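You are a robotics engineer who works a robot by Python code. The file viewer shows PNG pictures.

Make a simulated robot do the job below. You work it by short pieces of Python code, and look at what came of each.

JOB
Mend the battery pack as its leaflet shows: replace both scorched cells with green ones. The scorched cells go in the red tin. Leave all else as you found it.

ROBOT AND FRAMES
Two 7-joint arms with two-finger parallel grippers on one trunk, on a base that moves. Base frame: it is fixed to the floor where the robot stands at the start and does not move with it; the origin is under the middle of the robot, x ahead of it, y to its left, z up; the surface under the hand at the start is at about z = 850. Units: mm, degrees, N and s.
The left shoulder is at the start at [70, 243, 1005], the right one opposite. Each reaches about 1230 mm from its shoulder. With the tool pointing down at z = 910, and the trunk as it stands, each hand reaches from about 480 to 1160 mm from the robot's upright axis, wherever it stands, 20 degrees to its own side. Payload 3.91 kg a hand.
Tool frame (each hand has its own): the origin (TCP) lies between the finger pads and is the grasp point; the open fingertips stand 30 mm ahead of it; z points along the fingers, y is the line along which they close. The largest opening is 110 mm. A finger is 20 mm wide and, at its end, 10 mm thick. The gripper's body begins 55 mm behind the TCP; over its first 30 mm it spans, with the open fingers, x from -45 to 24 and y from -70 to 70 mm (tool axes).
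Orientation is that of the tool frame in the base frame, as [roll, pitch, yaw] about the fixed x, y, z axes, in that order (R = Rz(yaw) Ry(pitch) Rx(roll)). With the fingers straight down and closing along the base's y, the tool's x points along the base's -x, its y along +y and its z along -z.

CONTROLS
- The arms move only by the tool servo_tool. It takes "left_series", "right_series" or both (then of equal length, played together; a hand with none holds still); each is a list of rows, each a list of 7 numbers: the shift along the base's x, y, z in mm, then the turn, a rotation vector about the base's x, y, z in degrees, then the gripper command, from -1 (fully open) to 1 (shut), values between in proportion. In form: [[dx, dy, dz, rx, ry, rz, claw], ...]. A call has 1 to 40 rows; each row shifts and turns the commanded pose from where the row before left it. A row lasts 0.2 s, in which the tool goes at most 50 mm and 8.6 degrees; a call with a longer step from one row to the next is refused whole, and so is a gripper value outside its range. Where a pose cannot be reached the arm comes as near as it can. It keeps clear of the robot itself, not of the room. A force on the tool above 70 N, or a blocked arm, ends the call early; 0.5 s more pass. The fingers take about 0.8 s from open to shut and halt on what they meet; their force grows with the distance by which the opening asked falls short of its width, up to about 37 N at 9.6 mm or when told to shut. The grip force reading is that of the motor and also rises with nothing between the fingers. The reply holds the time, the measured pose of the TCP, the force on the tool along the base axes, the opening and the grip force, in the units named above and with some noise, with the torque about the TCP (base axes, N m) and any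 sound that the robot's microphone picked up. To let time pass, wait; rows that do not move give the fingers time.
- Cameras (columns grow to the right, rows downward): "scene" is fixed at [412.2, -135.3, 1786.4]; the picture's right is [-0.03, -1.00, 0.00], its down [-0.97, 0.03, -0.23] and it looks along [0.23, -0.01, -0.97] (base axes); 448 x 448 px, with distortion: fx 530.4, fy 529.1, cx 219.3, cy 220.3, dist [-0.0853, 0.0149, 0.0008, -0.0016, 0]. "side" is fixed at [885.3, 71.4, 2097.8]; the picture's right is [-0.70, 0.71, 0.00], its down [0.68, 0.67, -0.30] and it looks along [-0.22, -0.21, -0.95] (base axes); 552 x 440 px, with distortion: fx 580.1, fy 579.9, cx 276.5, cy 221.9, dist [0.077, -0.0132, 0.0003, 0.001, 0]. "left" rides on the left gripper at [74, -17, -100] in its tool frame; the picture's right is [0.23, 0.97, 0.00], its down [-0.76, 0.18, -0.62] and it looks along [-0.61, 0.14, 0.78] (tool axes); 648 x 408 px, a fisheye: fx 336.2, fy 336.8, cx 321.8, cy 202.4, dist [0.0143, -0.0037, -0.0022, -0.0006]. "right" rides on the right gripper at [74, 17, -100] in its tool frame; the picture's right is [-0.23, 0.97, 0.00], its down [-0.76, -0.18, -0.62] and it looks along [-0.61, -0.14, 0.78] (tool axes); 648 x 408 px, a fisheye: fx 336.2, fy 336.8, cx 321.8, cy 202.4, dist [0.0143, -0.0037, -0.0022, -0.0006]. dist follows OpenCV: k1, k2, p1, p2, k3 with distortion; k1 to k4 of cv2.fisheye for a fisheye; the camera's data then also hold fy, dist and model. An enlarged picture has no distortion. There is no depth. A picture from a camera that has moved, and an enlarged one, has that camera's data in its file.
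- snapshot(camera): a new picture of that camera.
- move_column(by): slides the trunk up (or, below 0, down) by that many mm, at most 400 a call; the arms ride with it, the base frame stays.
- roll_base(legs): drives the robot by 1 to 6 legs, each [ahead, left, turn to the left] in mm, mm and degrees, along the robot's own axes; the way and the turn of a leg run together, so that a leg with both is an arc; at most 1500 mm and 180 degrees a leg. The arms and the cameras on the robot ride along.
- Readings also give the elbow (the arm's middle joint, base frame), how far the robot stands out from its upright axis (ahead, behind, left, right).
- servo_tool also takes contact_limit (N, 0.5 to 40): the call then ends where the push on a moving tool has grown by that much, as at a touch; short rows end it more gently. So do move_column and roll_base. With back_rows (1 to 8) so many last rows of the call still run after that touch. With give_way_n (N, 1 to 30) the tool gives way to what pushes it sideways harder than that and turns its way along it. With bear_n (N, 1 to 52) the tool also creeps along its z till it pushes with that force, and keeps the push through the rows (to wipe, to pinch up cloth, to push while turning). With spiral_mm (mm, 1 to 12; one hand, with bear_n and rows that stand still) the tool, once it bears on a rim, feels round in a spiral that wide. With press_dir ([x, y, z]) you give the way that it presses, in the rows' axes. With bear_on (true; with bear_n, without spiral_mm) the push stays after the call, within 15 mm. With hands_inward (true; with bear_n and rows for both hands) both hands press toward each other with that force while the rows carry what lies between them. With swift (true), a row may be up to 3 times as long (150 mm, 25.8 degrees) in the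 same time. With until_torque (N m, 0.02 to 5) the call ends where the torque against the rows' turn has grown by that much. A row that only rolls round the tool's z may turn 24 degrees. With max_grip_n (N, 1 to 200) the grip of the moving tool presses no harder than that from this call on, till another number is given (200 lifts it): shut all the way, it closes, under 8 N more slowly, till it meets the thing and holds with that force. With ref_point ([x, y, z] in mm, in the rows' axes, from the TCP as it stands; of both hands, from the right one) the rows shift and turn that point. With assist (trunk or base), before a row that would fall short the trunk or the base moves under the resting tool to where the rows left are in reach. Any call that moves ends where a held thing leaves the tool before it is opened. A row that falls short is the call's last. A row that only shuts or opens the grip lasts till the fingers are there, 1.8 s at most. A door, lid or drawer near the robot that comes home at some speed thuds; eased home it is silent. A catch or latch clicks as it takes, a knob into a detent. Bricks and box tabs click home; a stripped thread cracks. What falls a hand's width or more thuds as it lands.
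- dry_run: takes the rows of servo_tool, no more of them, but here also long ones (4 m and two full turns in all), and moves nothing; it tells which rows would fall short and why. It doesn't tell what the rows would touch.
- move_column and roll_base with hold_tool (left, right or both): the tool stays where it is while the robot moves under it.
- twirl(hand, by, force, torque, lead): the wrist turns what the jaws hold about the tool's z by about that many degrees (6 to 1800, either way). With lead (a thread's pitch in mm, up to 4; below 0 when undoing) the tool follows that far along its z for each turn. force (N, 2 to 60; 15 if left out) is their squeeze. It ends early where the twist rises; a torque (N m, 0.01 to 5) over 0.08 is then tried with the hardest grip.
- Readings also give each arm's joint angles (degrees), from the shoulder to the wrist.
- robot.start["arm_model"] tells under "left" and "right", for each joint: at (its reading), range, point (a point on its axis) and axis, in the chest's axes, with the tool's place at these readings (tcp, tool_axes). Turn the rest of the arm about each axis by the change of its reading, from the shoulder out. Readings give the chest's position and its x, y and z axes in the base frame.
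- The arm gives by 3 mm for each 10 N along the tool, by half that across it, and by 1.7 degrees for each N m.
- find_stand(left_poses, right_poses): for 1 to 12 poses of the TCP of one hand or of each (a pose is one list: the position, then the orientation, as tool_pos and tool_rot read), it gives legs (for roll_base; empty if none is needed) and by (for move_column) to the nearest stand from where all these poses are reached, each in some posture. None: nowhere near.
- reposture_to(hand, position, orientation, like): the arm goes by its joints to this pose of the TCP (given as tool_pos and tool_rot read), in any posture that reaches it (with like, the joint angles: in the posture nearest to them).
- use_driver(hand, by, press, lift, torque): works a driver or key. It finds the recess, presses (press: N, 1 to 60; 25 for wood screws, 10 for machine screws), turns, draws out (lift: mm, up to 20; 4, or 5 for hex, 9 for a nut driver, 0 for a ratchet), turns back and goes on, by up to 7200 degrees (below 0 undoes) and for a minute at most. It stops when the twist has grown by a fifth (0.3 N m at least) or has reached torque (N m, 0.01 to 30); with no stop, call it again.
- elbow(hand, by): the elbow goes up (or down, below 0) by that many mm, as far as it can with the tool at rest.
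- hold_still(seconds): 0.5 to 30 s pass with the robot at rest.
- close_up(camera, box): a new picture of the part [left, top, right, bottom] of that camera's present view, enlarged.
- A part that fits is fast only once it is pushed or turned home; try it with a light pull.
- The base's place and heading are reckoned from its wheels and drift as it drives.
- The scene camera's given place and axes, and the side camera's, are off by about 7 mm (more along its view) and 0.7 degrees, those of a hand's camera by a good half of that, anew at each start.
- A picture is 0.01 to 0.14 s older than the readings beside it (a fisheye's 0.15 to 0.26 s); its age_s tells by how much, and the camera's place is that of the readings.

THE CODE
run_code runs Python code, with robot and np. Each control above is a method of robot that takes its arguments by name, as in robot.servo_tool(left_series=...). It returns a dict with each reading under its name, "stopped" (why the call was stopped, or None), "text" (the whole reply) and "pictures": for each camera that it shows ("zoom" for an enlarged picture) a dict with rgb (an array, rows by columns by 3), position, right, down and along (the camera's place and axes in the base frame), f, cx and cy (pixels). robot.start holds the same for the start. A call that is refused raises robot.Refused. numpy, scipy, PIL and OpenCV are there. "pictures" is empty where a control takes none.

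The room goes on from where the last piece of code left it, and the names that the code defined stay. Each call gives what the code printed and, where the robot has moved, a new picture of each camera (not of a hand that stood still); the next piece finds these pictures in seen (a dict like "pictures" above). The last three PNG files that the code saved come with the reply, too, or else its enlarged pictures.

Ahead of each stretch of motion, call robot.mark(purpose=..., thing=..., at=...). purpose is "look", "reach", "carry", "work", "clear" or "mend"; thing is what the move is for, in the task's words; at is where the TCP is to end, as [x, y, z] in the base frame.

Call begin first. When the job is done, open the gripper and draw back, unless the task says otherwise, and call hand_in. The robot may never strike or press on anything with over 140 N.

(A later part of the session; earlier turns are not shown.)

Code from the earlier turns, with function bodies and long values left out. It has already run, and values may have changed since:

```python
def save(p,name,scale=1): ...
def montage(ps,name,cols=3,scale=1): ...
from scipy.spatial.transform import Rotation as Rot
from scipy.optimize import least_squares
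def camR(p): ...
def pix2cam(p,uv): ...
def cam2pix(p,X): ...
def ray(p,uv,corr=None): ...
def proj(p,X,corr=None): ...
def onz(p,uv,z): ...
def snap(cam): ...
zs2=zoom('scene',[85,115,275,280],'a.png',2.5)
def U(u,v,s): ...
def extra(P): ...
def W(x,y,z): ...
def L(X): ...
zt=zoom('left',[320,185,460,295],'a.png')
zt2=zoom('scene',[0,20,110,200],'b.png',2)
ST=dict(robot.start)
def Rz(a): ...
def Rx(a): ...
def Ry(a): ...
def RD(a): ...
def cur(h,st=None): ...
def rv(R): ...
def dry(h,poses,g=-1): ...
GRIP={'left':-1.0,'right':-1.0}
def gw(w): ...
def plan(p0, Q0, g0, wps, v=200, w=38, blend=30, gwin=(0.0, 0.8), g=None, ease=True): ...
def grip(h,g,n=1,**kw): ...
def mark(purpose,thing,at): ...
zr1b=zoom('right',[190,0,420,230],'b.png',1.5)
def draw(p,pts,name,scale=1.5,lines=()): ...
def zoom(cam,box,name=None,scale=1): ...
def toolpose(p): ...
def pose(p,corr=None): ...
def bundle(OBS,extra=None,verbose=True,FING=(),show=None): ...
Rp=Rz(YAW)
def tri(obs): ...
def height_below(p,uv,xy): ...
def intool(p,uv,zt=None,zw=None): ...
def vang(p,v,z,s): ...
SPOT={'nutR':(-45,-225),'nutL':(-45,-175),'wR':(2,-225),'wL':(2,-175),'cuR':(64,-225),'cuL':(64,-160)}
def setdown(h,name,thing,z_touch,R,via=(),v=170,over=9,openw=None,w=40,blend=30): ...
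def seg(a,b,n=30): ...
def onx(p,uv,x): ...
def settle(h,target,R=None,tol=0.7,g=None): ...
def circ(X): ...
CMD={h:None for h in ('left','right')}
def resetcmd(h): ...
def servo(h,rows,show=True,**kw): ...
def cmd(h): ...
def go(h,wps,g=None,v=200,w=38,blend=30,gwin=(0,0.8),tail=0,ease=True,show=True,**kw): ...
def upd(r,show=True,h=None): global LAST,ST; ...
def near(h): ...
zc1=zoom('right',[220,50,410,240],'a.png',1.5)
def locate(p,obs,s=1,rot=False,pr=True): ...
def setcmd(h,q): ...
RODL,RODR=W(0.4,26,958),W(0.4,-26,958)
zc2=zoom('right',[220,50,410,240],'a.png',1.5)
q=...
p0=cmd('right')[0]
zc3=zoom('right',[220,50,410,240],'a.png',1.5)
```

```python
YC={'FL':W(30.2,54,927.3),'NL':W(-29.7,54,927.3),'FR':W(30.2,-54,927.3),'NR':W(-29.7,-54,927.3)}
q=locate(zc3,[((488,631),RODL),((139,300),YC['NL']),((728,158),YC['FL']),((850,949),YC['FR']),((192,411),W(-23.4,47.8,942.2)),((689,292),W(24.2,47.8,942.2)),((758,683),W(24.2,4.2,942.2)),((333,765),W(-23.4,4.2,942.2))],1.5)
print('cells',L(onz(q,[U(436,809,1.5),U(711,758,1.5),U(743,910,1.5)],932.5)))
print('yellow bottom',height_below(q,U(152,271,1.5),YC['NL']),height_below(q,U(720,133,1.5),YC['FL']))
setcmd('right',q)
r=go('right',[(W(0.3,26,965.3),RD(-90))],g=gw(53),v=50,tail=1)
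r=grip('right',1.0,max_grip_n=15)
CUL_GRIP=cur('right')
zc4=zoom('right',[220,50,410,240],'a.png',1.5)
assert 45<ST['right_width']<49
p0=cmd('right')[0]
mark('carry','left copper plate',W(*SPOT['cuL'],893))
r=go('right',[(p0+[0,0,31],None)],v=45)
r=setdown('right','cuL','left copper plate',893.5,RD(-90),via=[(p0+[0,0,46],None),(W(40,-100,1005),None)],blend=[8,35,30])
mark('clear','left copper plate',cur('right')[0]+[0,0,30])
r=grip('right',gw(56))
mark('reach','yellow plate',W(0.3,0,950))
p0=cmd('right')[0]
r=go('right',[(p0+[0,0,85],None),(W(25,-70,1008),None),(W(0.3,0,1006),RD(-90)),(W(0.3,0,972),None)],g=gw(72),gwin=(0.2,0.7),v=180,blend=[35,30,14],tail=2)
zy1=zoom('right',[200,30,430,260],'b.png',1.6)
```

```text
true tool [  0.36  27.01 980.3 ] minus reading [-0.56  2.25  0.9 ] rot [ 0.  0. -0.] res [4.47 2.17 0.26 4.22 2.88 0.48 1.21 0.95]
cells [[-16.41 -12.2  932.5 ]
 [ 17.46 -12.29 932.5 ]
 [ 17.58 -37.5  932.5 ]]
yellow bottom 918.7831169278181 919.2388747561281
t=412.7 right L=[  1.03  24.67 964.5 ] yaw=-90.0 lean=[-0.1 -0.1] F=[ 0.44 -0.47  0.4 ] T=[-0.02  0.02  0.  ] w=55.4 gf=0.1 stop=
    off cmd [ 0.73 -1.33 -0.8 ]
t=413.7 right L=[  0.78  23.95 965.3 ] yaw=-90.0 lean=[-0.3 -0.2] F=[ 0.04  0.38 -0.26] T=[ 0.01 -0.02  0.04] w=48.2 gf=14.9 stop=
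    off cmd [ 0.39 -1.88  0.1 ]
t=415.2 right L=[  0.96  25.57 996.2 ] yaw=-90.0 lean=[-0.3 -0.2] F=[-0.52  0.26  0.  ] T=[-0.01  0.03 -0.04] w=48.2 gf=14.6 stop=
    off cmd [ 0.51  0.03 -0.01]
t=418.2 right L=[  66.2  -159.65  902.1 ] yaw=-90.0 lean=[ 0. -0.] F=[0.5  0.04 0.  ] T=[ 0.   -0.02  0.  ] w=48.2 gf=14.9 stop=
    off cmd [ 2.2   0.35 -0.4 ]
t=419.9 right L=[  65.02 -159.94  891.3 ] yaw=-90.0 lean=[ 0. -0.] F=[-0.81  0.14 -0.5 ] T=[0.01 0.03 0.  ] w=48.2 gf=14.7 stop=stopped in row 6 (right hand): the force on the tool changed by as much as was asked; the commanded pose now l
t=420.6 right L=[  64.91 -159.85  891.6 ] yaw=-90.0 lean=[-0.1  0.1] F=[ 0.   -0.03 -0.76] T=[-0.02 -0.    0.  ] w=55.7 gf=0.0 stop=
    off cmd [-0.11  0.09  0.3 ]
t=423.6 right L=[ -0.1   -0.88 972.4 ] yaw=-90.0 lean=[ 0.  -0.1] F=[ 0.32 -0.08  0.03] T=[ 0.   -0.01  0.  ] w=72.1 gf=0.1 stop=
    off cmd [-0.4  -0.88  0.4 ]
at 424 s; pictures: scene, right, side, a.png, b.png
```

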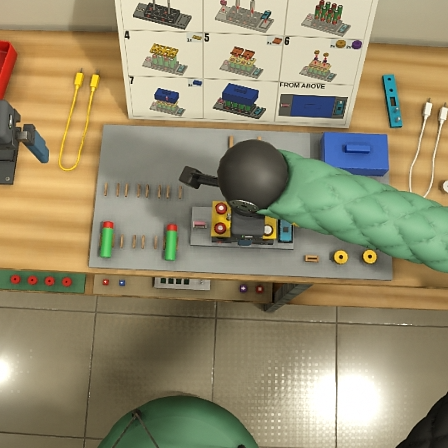

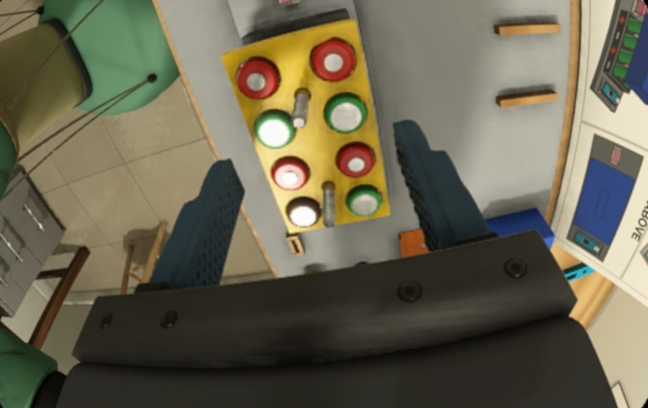

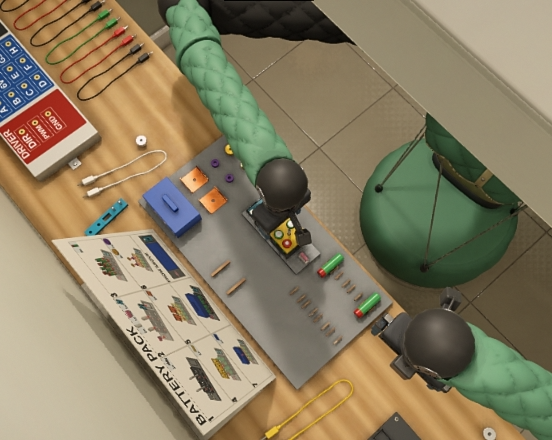

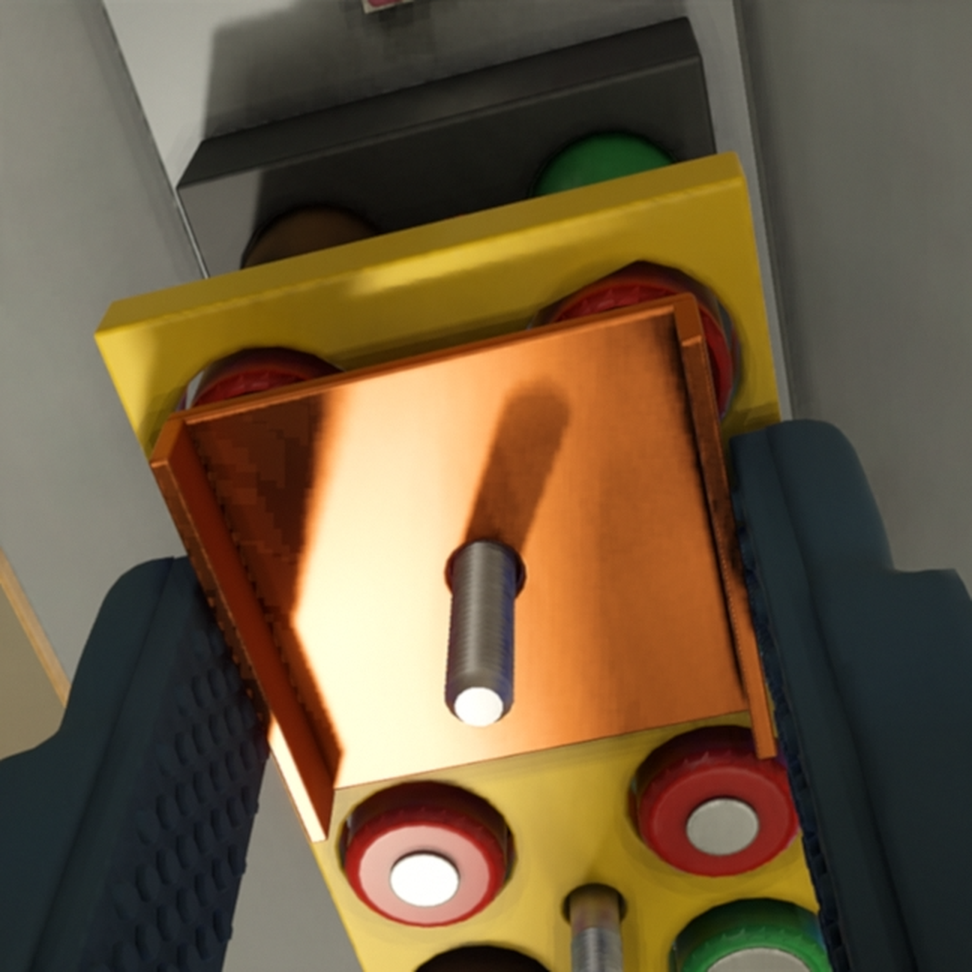

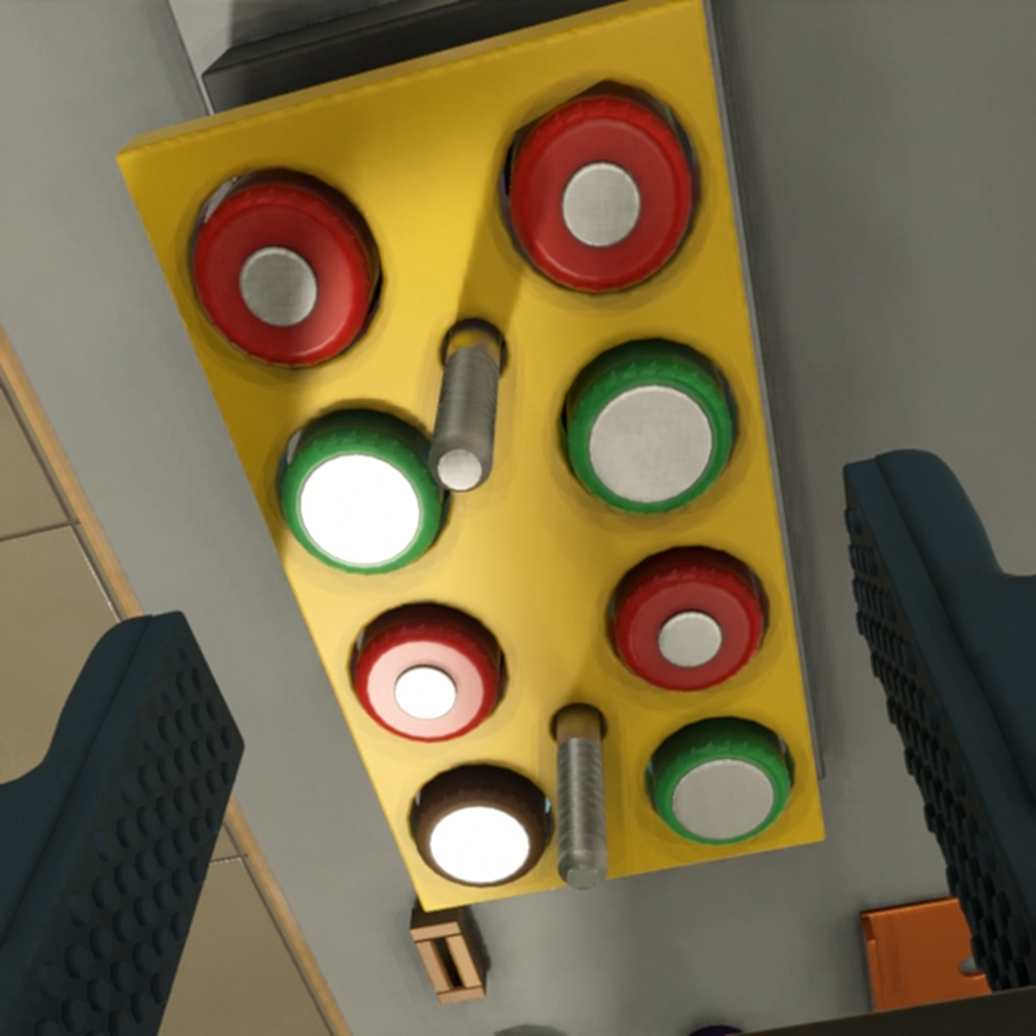

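```python
q=locate(zy1,[((459,469),RODL),((583,876),RODR),((117,156),YC['NL']),((825,838),YC['FR']),((424,911),YC['NR'])],1.6)
cells={'NL':(278,286),'FL':(601,204),'N2':(360,510),'F2':(650,443),'N3':(425,692),'F3':(690,639),'NR':(480,844),'FR':(723,798)}
for k,uv in cells.items(): print(k,L(onz(q,U(*uv,1.6),932.5)))
print('holes',L(onz(q,[U(474,353,1.6),U(579,727,1.6)],927.3)))
setcmd('right',q)
r=go('right',[(W(0.3,0,949.5),RD(-90))],g=gw(66),v=50,tail=1)
r=grip('right',1.0,max_grip_n=20)
Y_GRIP=cur('right')
zy2=zoom('right',[200,30,430,260],'a.png',1.6)
assert 57<ST['right_width']<62
p0=cmd('right')[0]
mark('carry','yellow plate',W(150,0,898))
r=go('right',[(p0+[0,0,18],None)],v=20,ease=False,contact_limit=8)
zy3=zoom('right',[200,30,430,260],'b.png',1.6)
```

```text
true tool [ -0.32   0.7  972.86] minus reading [-0.22  1.58  0.46] rot [ 0.  0. -0.] res [1.61 0.21 1.   1.69 0.8 ]
NL [-17.02  39.18 932.5 ]
FL [ 17.31  39.28 932.5 ]
N2 [-16.8   13.03 932.5 ]
F2 [ 17.37  13.28 932.5 ]
N3 [-16.79 -13.   932.5 ]
F3 [ 17.41 -13.06 932.5 ]
NR [-16.68 -39.2  932.5 ]
FR [ 17.52 -38.97 932.5 ]
holes [[  0.19  25.91 927.3 ]
 [  0.39 -26.54 927.3 ]]
t=424.9 right L=[ -0.08  -1.18 948.9 ] yaw=-90.0 lean=[-0.2  0. ] F=[-0.22  0.28  0.5 ] T=[0.03 0.   0.01] w=66.6 gf=0.0 stop=
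    off cmd [-0.38 -1.18 -0.6 ]
t=426.0 right L=[ -0.05  -1.58 949.2 ] yaw=-90.0 lean=[ 0.3 -0. ] F=[0.29 0.21 0.09] T=[-0.02 -0.01  0.02] w=59.7 gf=17.7 stop=
    off cmd [-0.3  -1.43 -0.22]
t=427.4 right L=[  0.21  -2.36 967.  ] yaw=-90.0 lean=[ 0.3 -0. ] F=[ 0.83  0.96 -1.  ] T=[ 0.   -0.03  0.03] w=59.7 gf=18.1 stop=
    off cmd [ 0.   -1.99 -0.39]
at 427 s; pictures: scene, right, side, a.png, b.png
```

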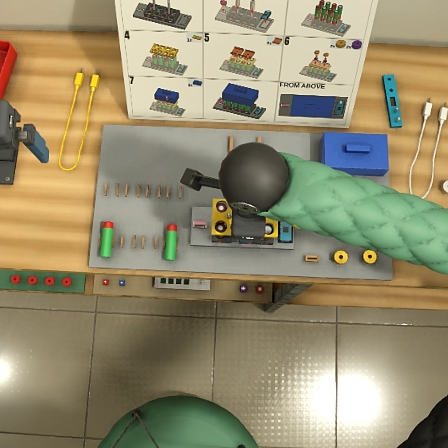

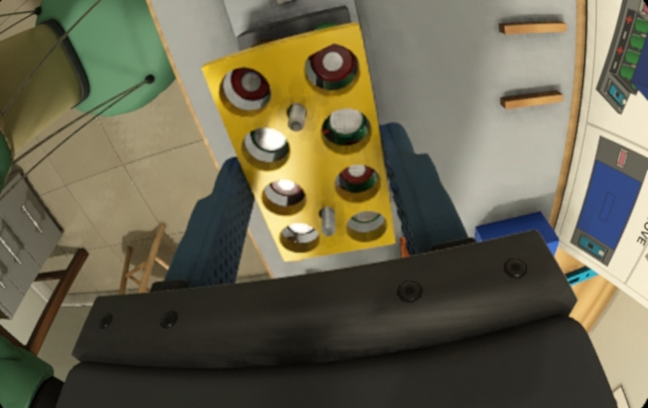

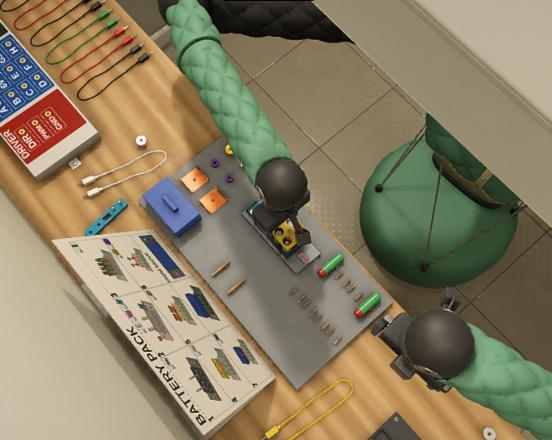

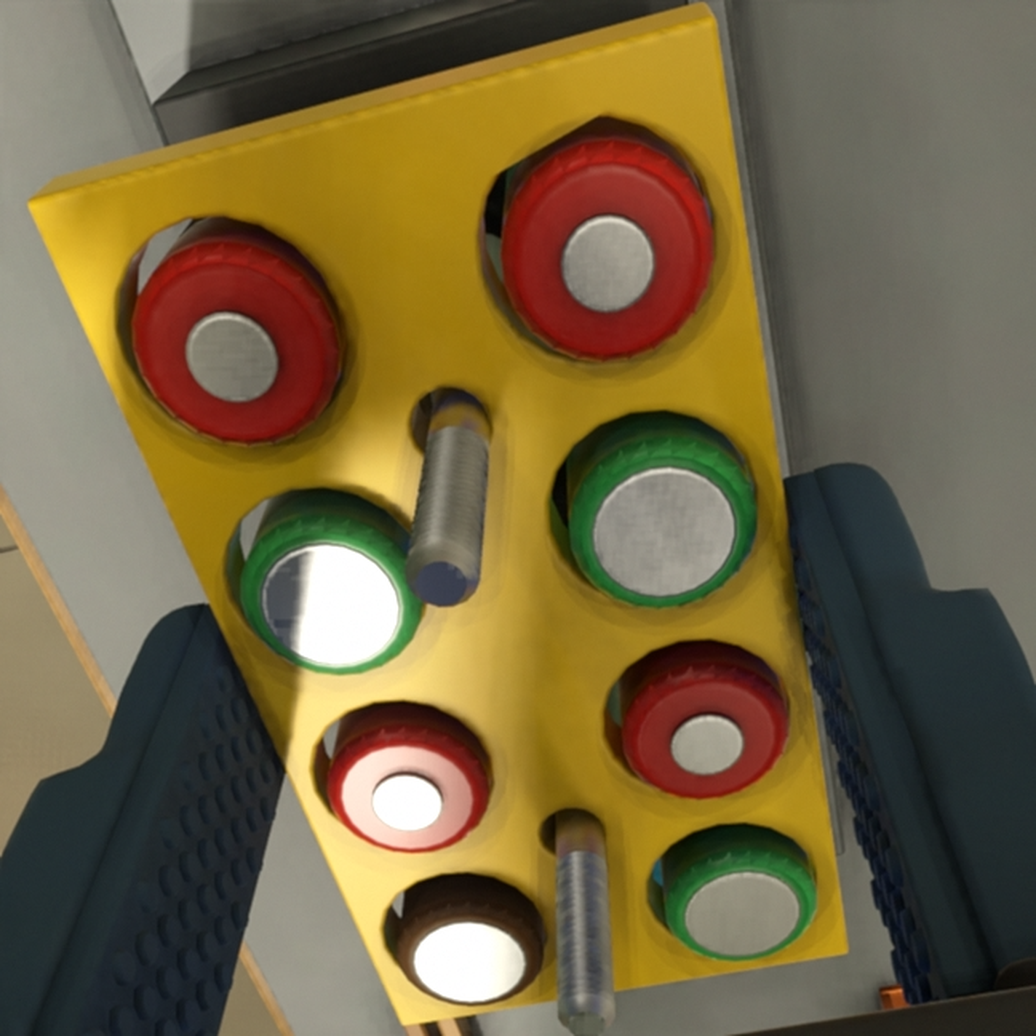

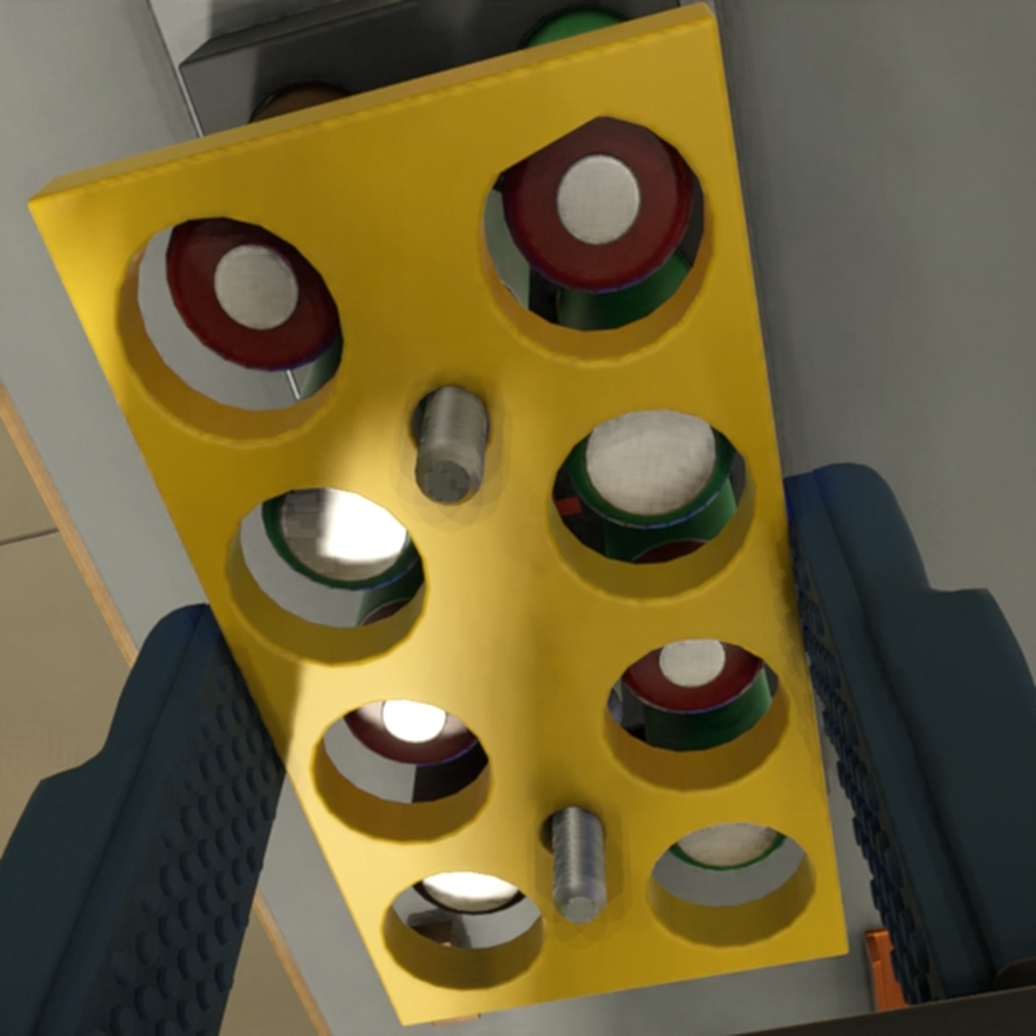

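```python
SPOT['yel']=(149.5,-0.5)
p0=cmd('right')[0]
r=go('right',[(p0+[0,0,27],None)],v=50)
r=setdown('right','yel','yellow plate',898,RD(-90),via=[(p0+[0,0,40],None),(W(110,0,1000),None)],blend=[8,35,25],v=150)
za2=zoom('scene',[195,180,295,270],'a.png',2)
zb2=zoom('side',[242,180,332,270],'b.png',2)
zl4=zoom('left',[0,0,110,70],'c.png',2)
```

```text
t=428.7 right L=[ -0.72  -0.63 993.  ] yaw=-90.0 lean=[ 0.3 -0. ] F=[ 0.64 -0.55 -0.9 ] T=[-0.01 -0.   -0.02] w=59.7 gf=18.3 stop=
    off cmd [-0.93  0.08 -1.32]
t=431.1 right L=[149.36  -1.74 905.3 ] yaw=-90.0 lean=[-0.  0.] F=[ 0.64 -0.45 -0.7 ] T=[0.02 0.   0.03] w=59.7 gf=18.5 stop=
    off cmd [-0.14 -1.24 -1.7 ]
t=432.8 right L=[149.24  -2.75 897.  ] yaw=-90.0 lean=[-0.1  0. ] F=[ 0.34 -0.58 -0.8 ] T=[-0.01 -0.02  0.  ] w=59.7 gf=17.7 stop=stopped in row 6 (right hand): the force on the tool changed by as much as was asked; the commanded pose now l
at 433 s; pictures: scene, right, side, a.png, b.png, c.png
```

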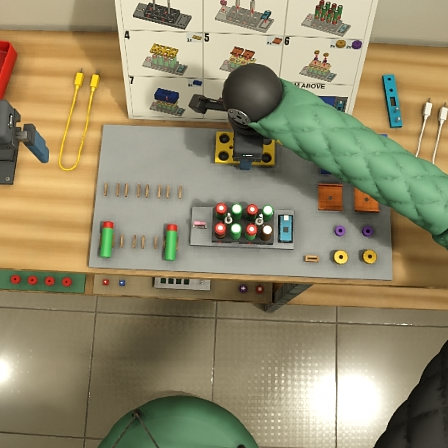

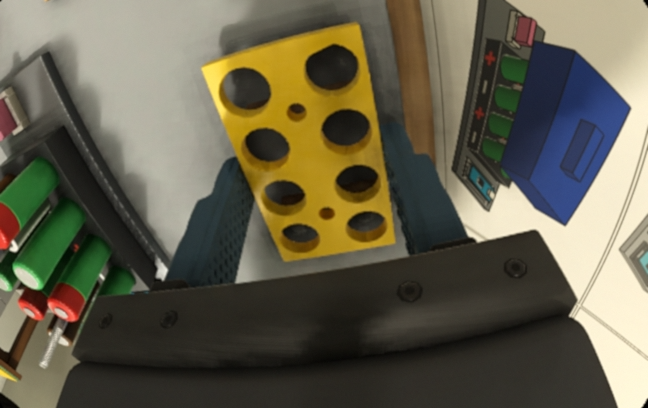

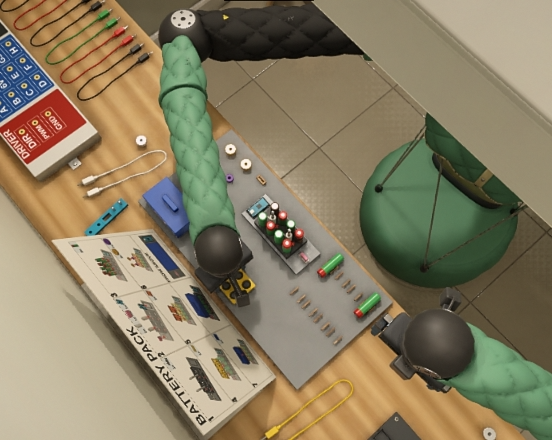

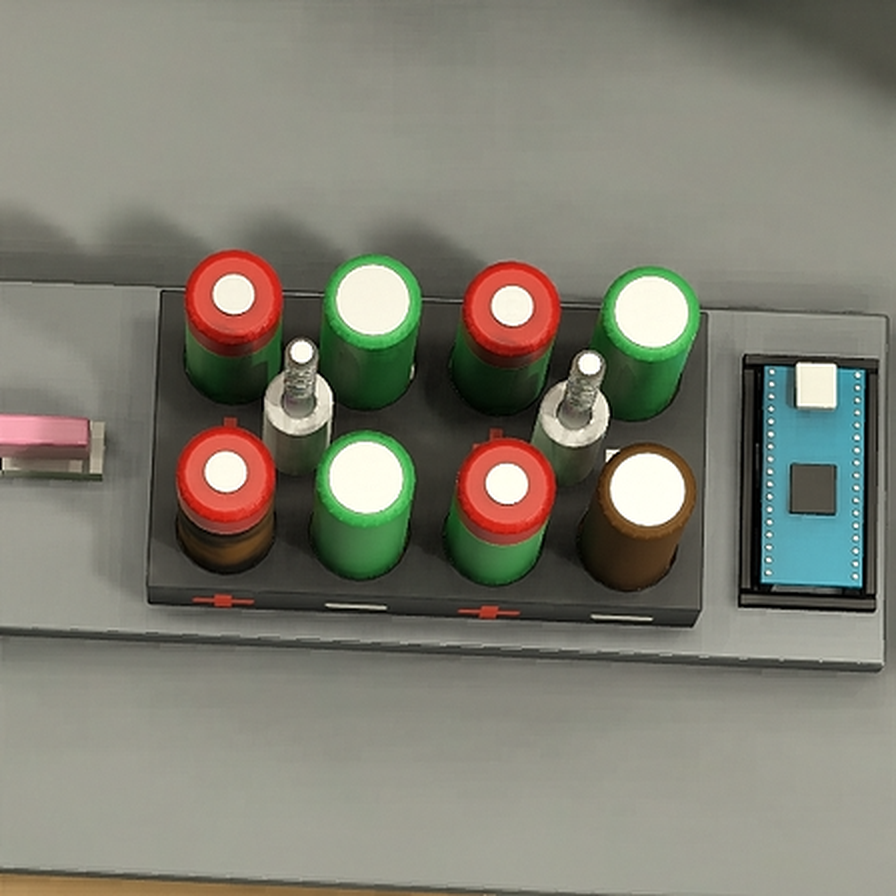

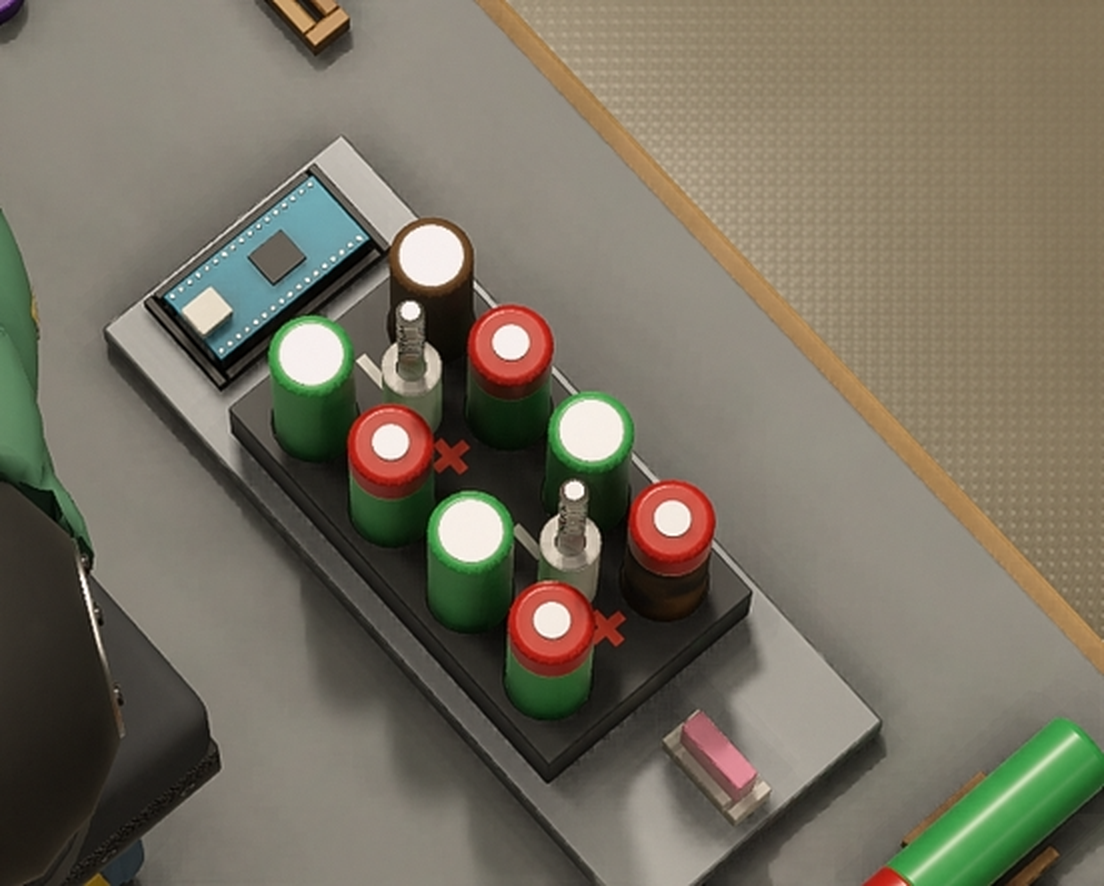

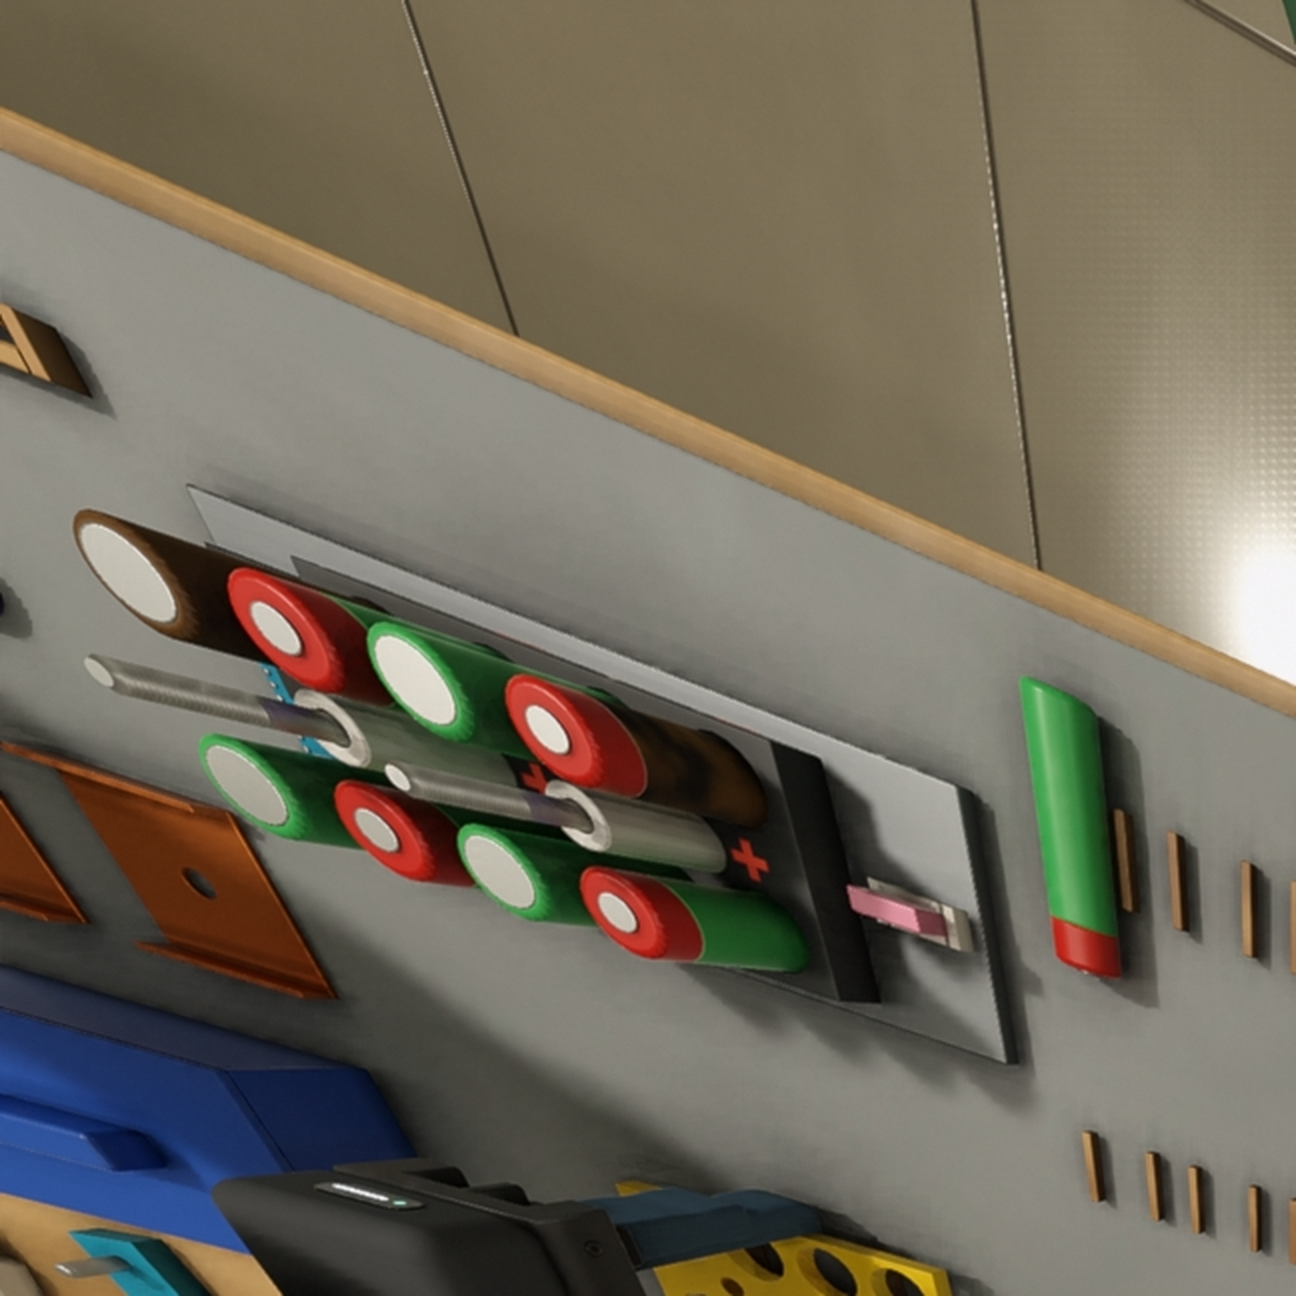

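```python
for nm,o in {'rodL':[(za2,U(302,352,2)),(zb2,U(574,490,2))],'rodR':[(za2,U(590,364,2)),(zb2,U(410,311,2))],
 'NL':[(za2,U(225,471,2)),(zb2,U(672,519,2))],'NR':[(za2,U(647,489,2)),(zb2,U(432,255,2))],'FL':[(za2,U(233,293,2)),(zb2,U(551,621,2))],'FR':[(za2,U(651,311,2)),(zb2,U(310,353,2))],
 'blkFL':[(za2,U(162,290,2)),(zb2,U(547,766,2)),(zl4,U(838,1000,2))],'blkNL':[(za2,U(148,586,2)),(zb2,U(751,594,2)),(zl4,U(772,741,2))],'blkFR':[(za2,U(707,312,2)),(zb2,U(230,408,2))]}.items():
    X,e=tri(o); print(nm,L(X),e)
print('block from hand cam',L(onz(locate(zc3,[((488,631),RODL),((139,300),YC['NL']),((728,158),YC['FL']),((850,949),YC['FR'])],1.5,pr=False),[U(205,170,1.5),U(689,48,1.5)],885.5)))
X,e=tri([(zt,(72,445)),(zt2,U(116,115,2))]); print('tin',X,e); TIN=onz(zt,[(243,212),(560,332),(70,447)],X[2]); print(TIN,(TIN[1]+TIN[2])/2)
print('green',L(onz(zs2,[U(*u,2.5) for u in [(142,704),(122,915),(516,720),(502,932)]],868.3)))
# finger outline on its camera side
print(intool.__name__); 
def intool_x(p,uv,x):
    t,R=p['tool']; o,d=ray(p,uv); o=R.T@(o-t); d=d@R; return np.squeeze(o+d*((x-o[0])/d[:,0])[:,None])
print(intool_x(zr1b,[U(*u,1.5) for u in [(650,616),(720,605),(748,640),(763,718),(803,720),(832,840),(880,965)]],10)-[0,15.25,0])
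def RT(az,th):
    a=np.radians(az); t=np.radians(th); f=np.array([np.cos(a),np.sin(a),0]); up=np.array([0,0,1.])
    z=f*np.sin(t)-up*np.cos(t); x=f*np.cos(t)+up*np.sin(t); return Rp@np.c_[x,np.cross(z,x),z]
ZG=26.5
def TG(G,R): return np.array(G)-R[:,2]*ZG
TINC=(TIN[1]+TIN[2])/2
def seq(l): return [(TG(G,R),R) for G,R in l]
Rl=RT(-55,60); Rr=RT(55,60)
sL=seq([(W(-40,120,1010),RT(-90,40)),(W(-34,64,935),Rl),(W(-17,39,918.5),Rl),(W(-17,39,950),Rl),(W(60,250,1020),RT(-70,15)),([TINC[0],TINC[1],960],RT(-97,-30)),([TINC[0],TINC[1],867],RT(-97,-30)),([TINC[0],TINC[1],980],RT(-97,-30)),(W(-12,239,950),RT(0,-30)),(W(-12,239,868.3),RT(0,-30)),(W(-12,239,950),RT(0,-30)),(W(-17,39,960),Rl),(W(-17,39,918.5),Rl)])
print(dry('left',sL)['text'])
sR=seq([(W(150,0,980),RD(-90)),(W(20,-130,1000),RT(70,30)),(W(-34,-64,935),Rr),(W(-17,-39,918.5),Rr),(W(-17,-39,950),Rr)])
print(dry('right',sR)['text'])
```

```text
rodL [  0.8   25.38 958.36] [0.05 0.05]
rodR [  0.91 -26.67 958.11] [0.07 0.07]
NL [-16.16  38.49 933.34] [0.13 0.13]
NR [-16.26 -39.5  933.8 ] [0.12 0.12]
FL [ 17.97  38.53 933.07] [0.09 0.09]
FR [ 17.87 -39.64 933.54] [0.3 0.3]
blkFL [ 30.48  53.   886.47] [0.22 0.54 0.44]
blkNL [-28.94  53.   885.52] [0.05 0.22 0.19]
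blkFR [ 30.43 -54.2  886.68] [0.03 0.03]
block from hand cam [[-29.58  54.25 885.5 ]
 [ 30.21  54.2  885.5 ]]
tin [996.68 253.02 889.76] [0.03 0.03]
[[876.16 277.29 889.76]
 [903.46 399.43 889.76]
 [997.9  252.56 889.76]] [950.68 326.   889.76]
green [[  0.42 239.27 868.3 ]
 [-64.66 239.23 868.3 ]
 [  0.41 125.07 868.3 ]
 [-64.79 125.03 868.3 ]]
intool
[[ 10.     1.1   29.65]
 [ 10.     9.39  28.6 ]
 [ 10.    11.48  18.83]
 [ 10.    10.93   2.34]
 [ 10.    14.63   0.53]
 [ 10.    13.98 -18.99]
 [ 10.    14.72 -34.86]]
every row is in reach
every row is in reach
at 433 s; pictures: scene, side
```

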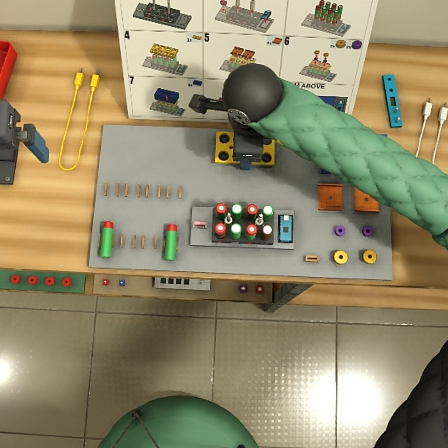

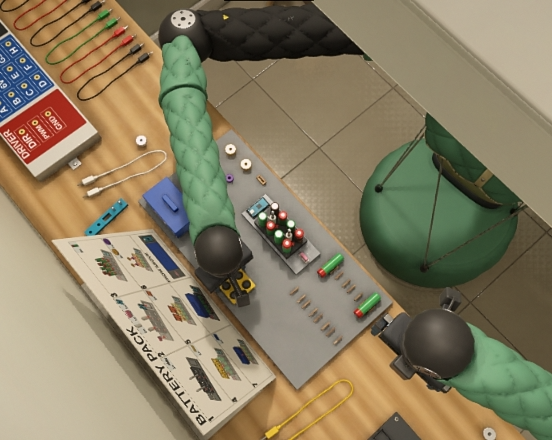

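```python
def servo2(rl,rr,show=True,**kw):
    n=max(len(rl),len(rr))
    rl=rl+[[0,0,0,0,0,0,rl[-1][6]]]*(n-len(rl)); rr=rr+[[0,0,0,0,0,0,rr[-1][6]]]*(n-len(rr))
    for h in('left','right'): cmd(h)
    for i in range(0,n,40):
        r=robot.servo_tool(left_series=rl[i:i+40],right_series=rr[i:i+40],**kw); upd(r,show)
        for h,part in (('left',rl[i:i+40]),('right',rr[i:i+40])):
            GRIP[h]=part[-1][6]
            if r['stopped']: resetcmd(h); continue
            c=CMD[h]
            for row in part:
                c[0]=c[0]+np.array(row[:3]); c[1]=Rot.from_rotvec(np.radians(row[3:6])).as_matrix()@c[1]
            d=cur(h)[0]-c[0]; print('    off cmd',h,Rp.T@d); c[0]=c[0]+0.4*d
        if r['stopped']: break
    return r
def rowsfor(h,wps,g=None,v=200,w=38,blend=30,gwin=(0,0.8),tail=0):
    p,R=cmd(h); rows=plan(p,R,GRIP[h],wps,v,w,blend,gwin,g,True)
    return rows+[[0,0,0,0,0,0,rows[-1][6]]]*tail
mark('clear','yellow plate',cur('right')[0]+[0,0,30])
r=grip('right',gw(68))
GL=W(-16.2,38.4,918.5); GR=W(-16.2,-39.6,918.5)
mark('reach','left scorched cell',TG(GL,Rl))
p0=cmd('right')[0]; resetcmd('left')
rr=rowsfor('right',[(p0+[0,0,70],None),(TG(W(30,-140,990),RT(70,30)),RT(70,30)),(TG(GR,Rr)-Rr[:,2]*62,Rr),(TG(GR,Rr)-Rr[:,2]*38,Rr)],g=gw(26),gwin=(0.3,0.8),v=150,w=30,blend=[30,50,15],tail=2)
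rl=rowsfor('left',[(TG(GL,Rl)-Rl[:,2]*70+[0,0,10],Rl),(TG(GL,Rl)-Rl[:,2]*32,Rl)],g=gw(26),v=150,w=36,blend=25,tail=2)
print(len(rl),len(rr))
d=robot.dry_run(left_series=rl+[[0,0,0,0,0,0,rl[-1][6]]]*(max(len(rl),len(rr))-len(rl)),right_series=rr+[[0,0,0,0,0,0,rr[-1][6]]]*(max(len(rl),len(rr))-len(rr))); print(d['text'])
assert 'every row' in d['text']
r=servo2(rl,rr)
print(ST['left_elbow'],ST['right_elbow'],ST['left_joint angles'],ST['right_joint angles'])
zL1=zoom('left',[220,10,440,230],'a.png',1.6)
zR1=zoom('right',[210,10,430,230],'b.png',1.6)
```

```text
t=433.4 right L=[150.04  -1.39 897.4 ] yaw=-90.0 lean=[-0.1  0. ] F=[ 0.02 -0.26  0.2 ] T=[-0.    0.01 -0.02] w=67.4 gf=0.0 stop=
    off cmd [0.8  1.36 0.4 ]
24 20
every row is in reach
t=439.1 left L=[-44.72  81.07 948.7 ] yaw=125.0 lean=[ 29.79 -45.1 ] F=[ 0.02 -0.21  0.17] T=[-0.04 -0.   -0.01] w=26.0 gf=0.0 stop=
t=439.1 right L=[-49.84 -85.45 950.9 ] yaw=-125.2 lean=[29.83 44.88] F=[ 0.26 -0.08  0.07] T=[0.01 0.   0.  ] w=26.2 gf=0.2 stop=
    off cmd left [0.53 1.17 0.95]
    off cmd right [-1.6  -0.1   0.15]
[524.3, 538.6, 1019.1] [141.2, -776.3, 995.7] [91.4, 37.4, -85.1, 135.4, -130.9, 50.0, 55.0] [78.1, 86.2, -70.1, 141.8, -91.9, 36.1, 8.6]
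at 439 s; pictures: scene, right, left, side, a.png, b.png
```

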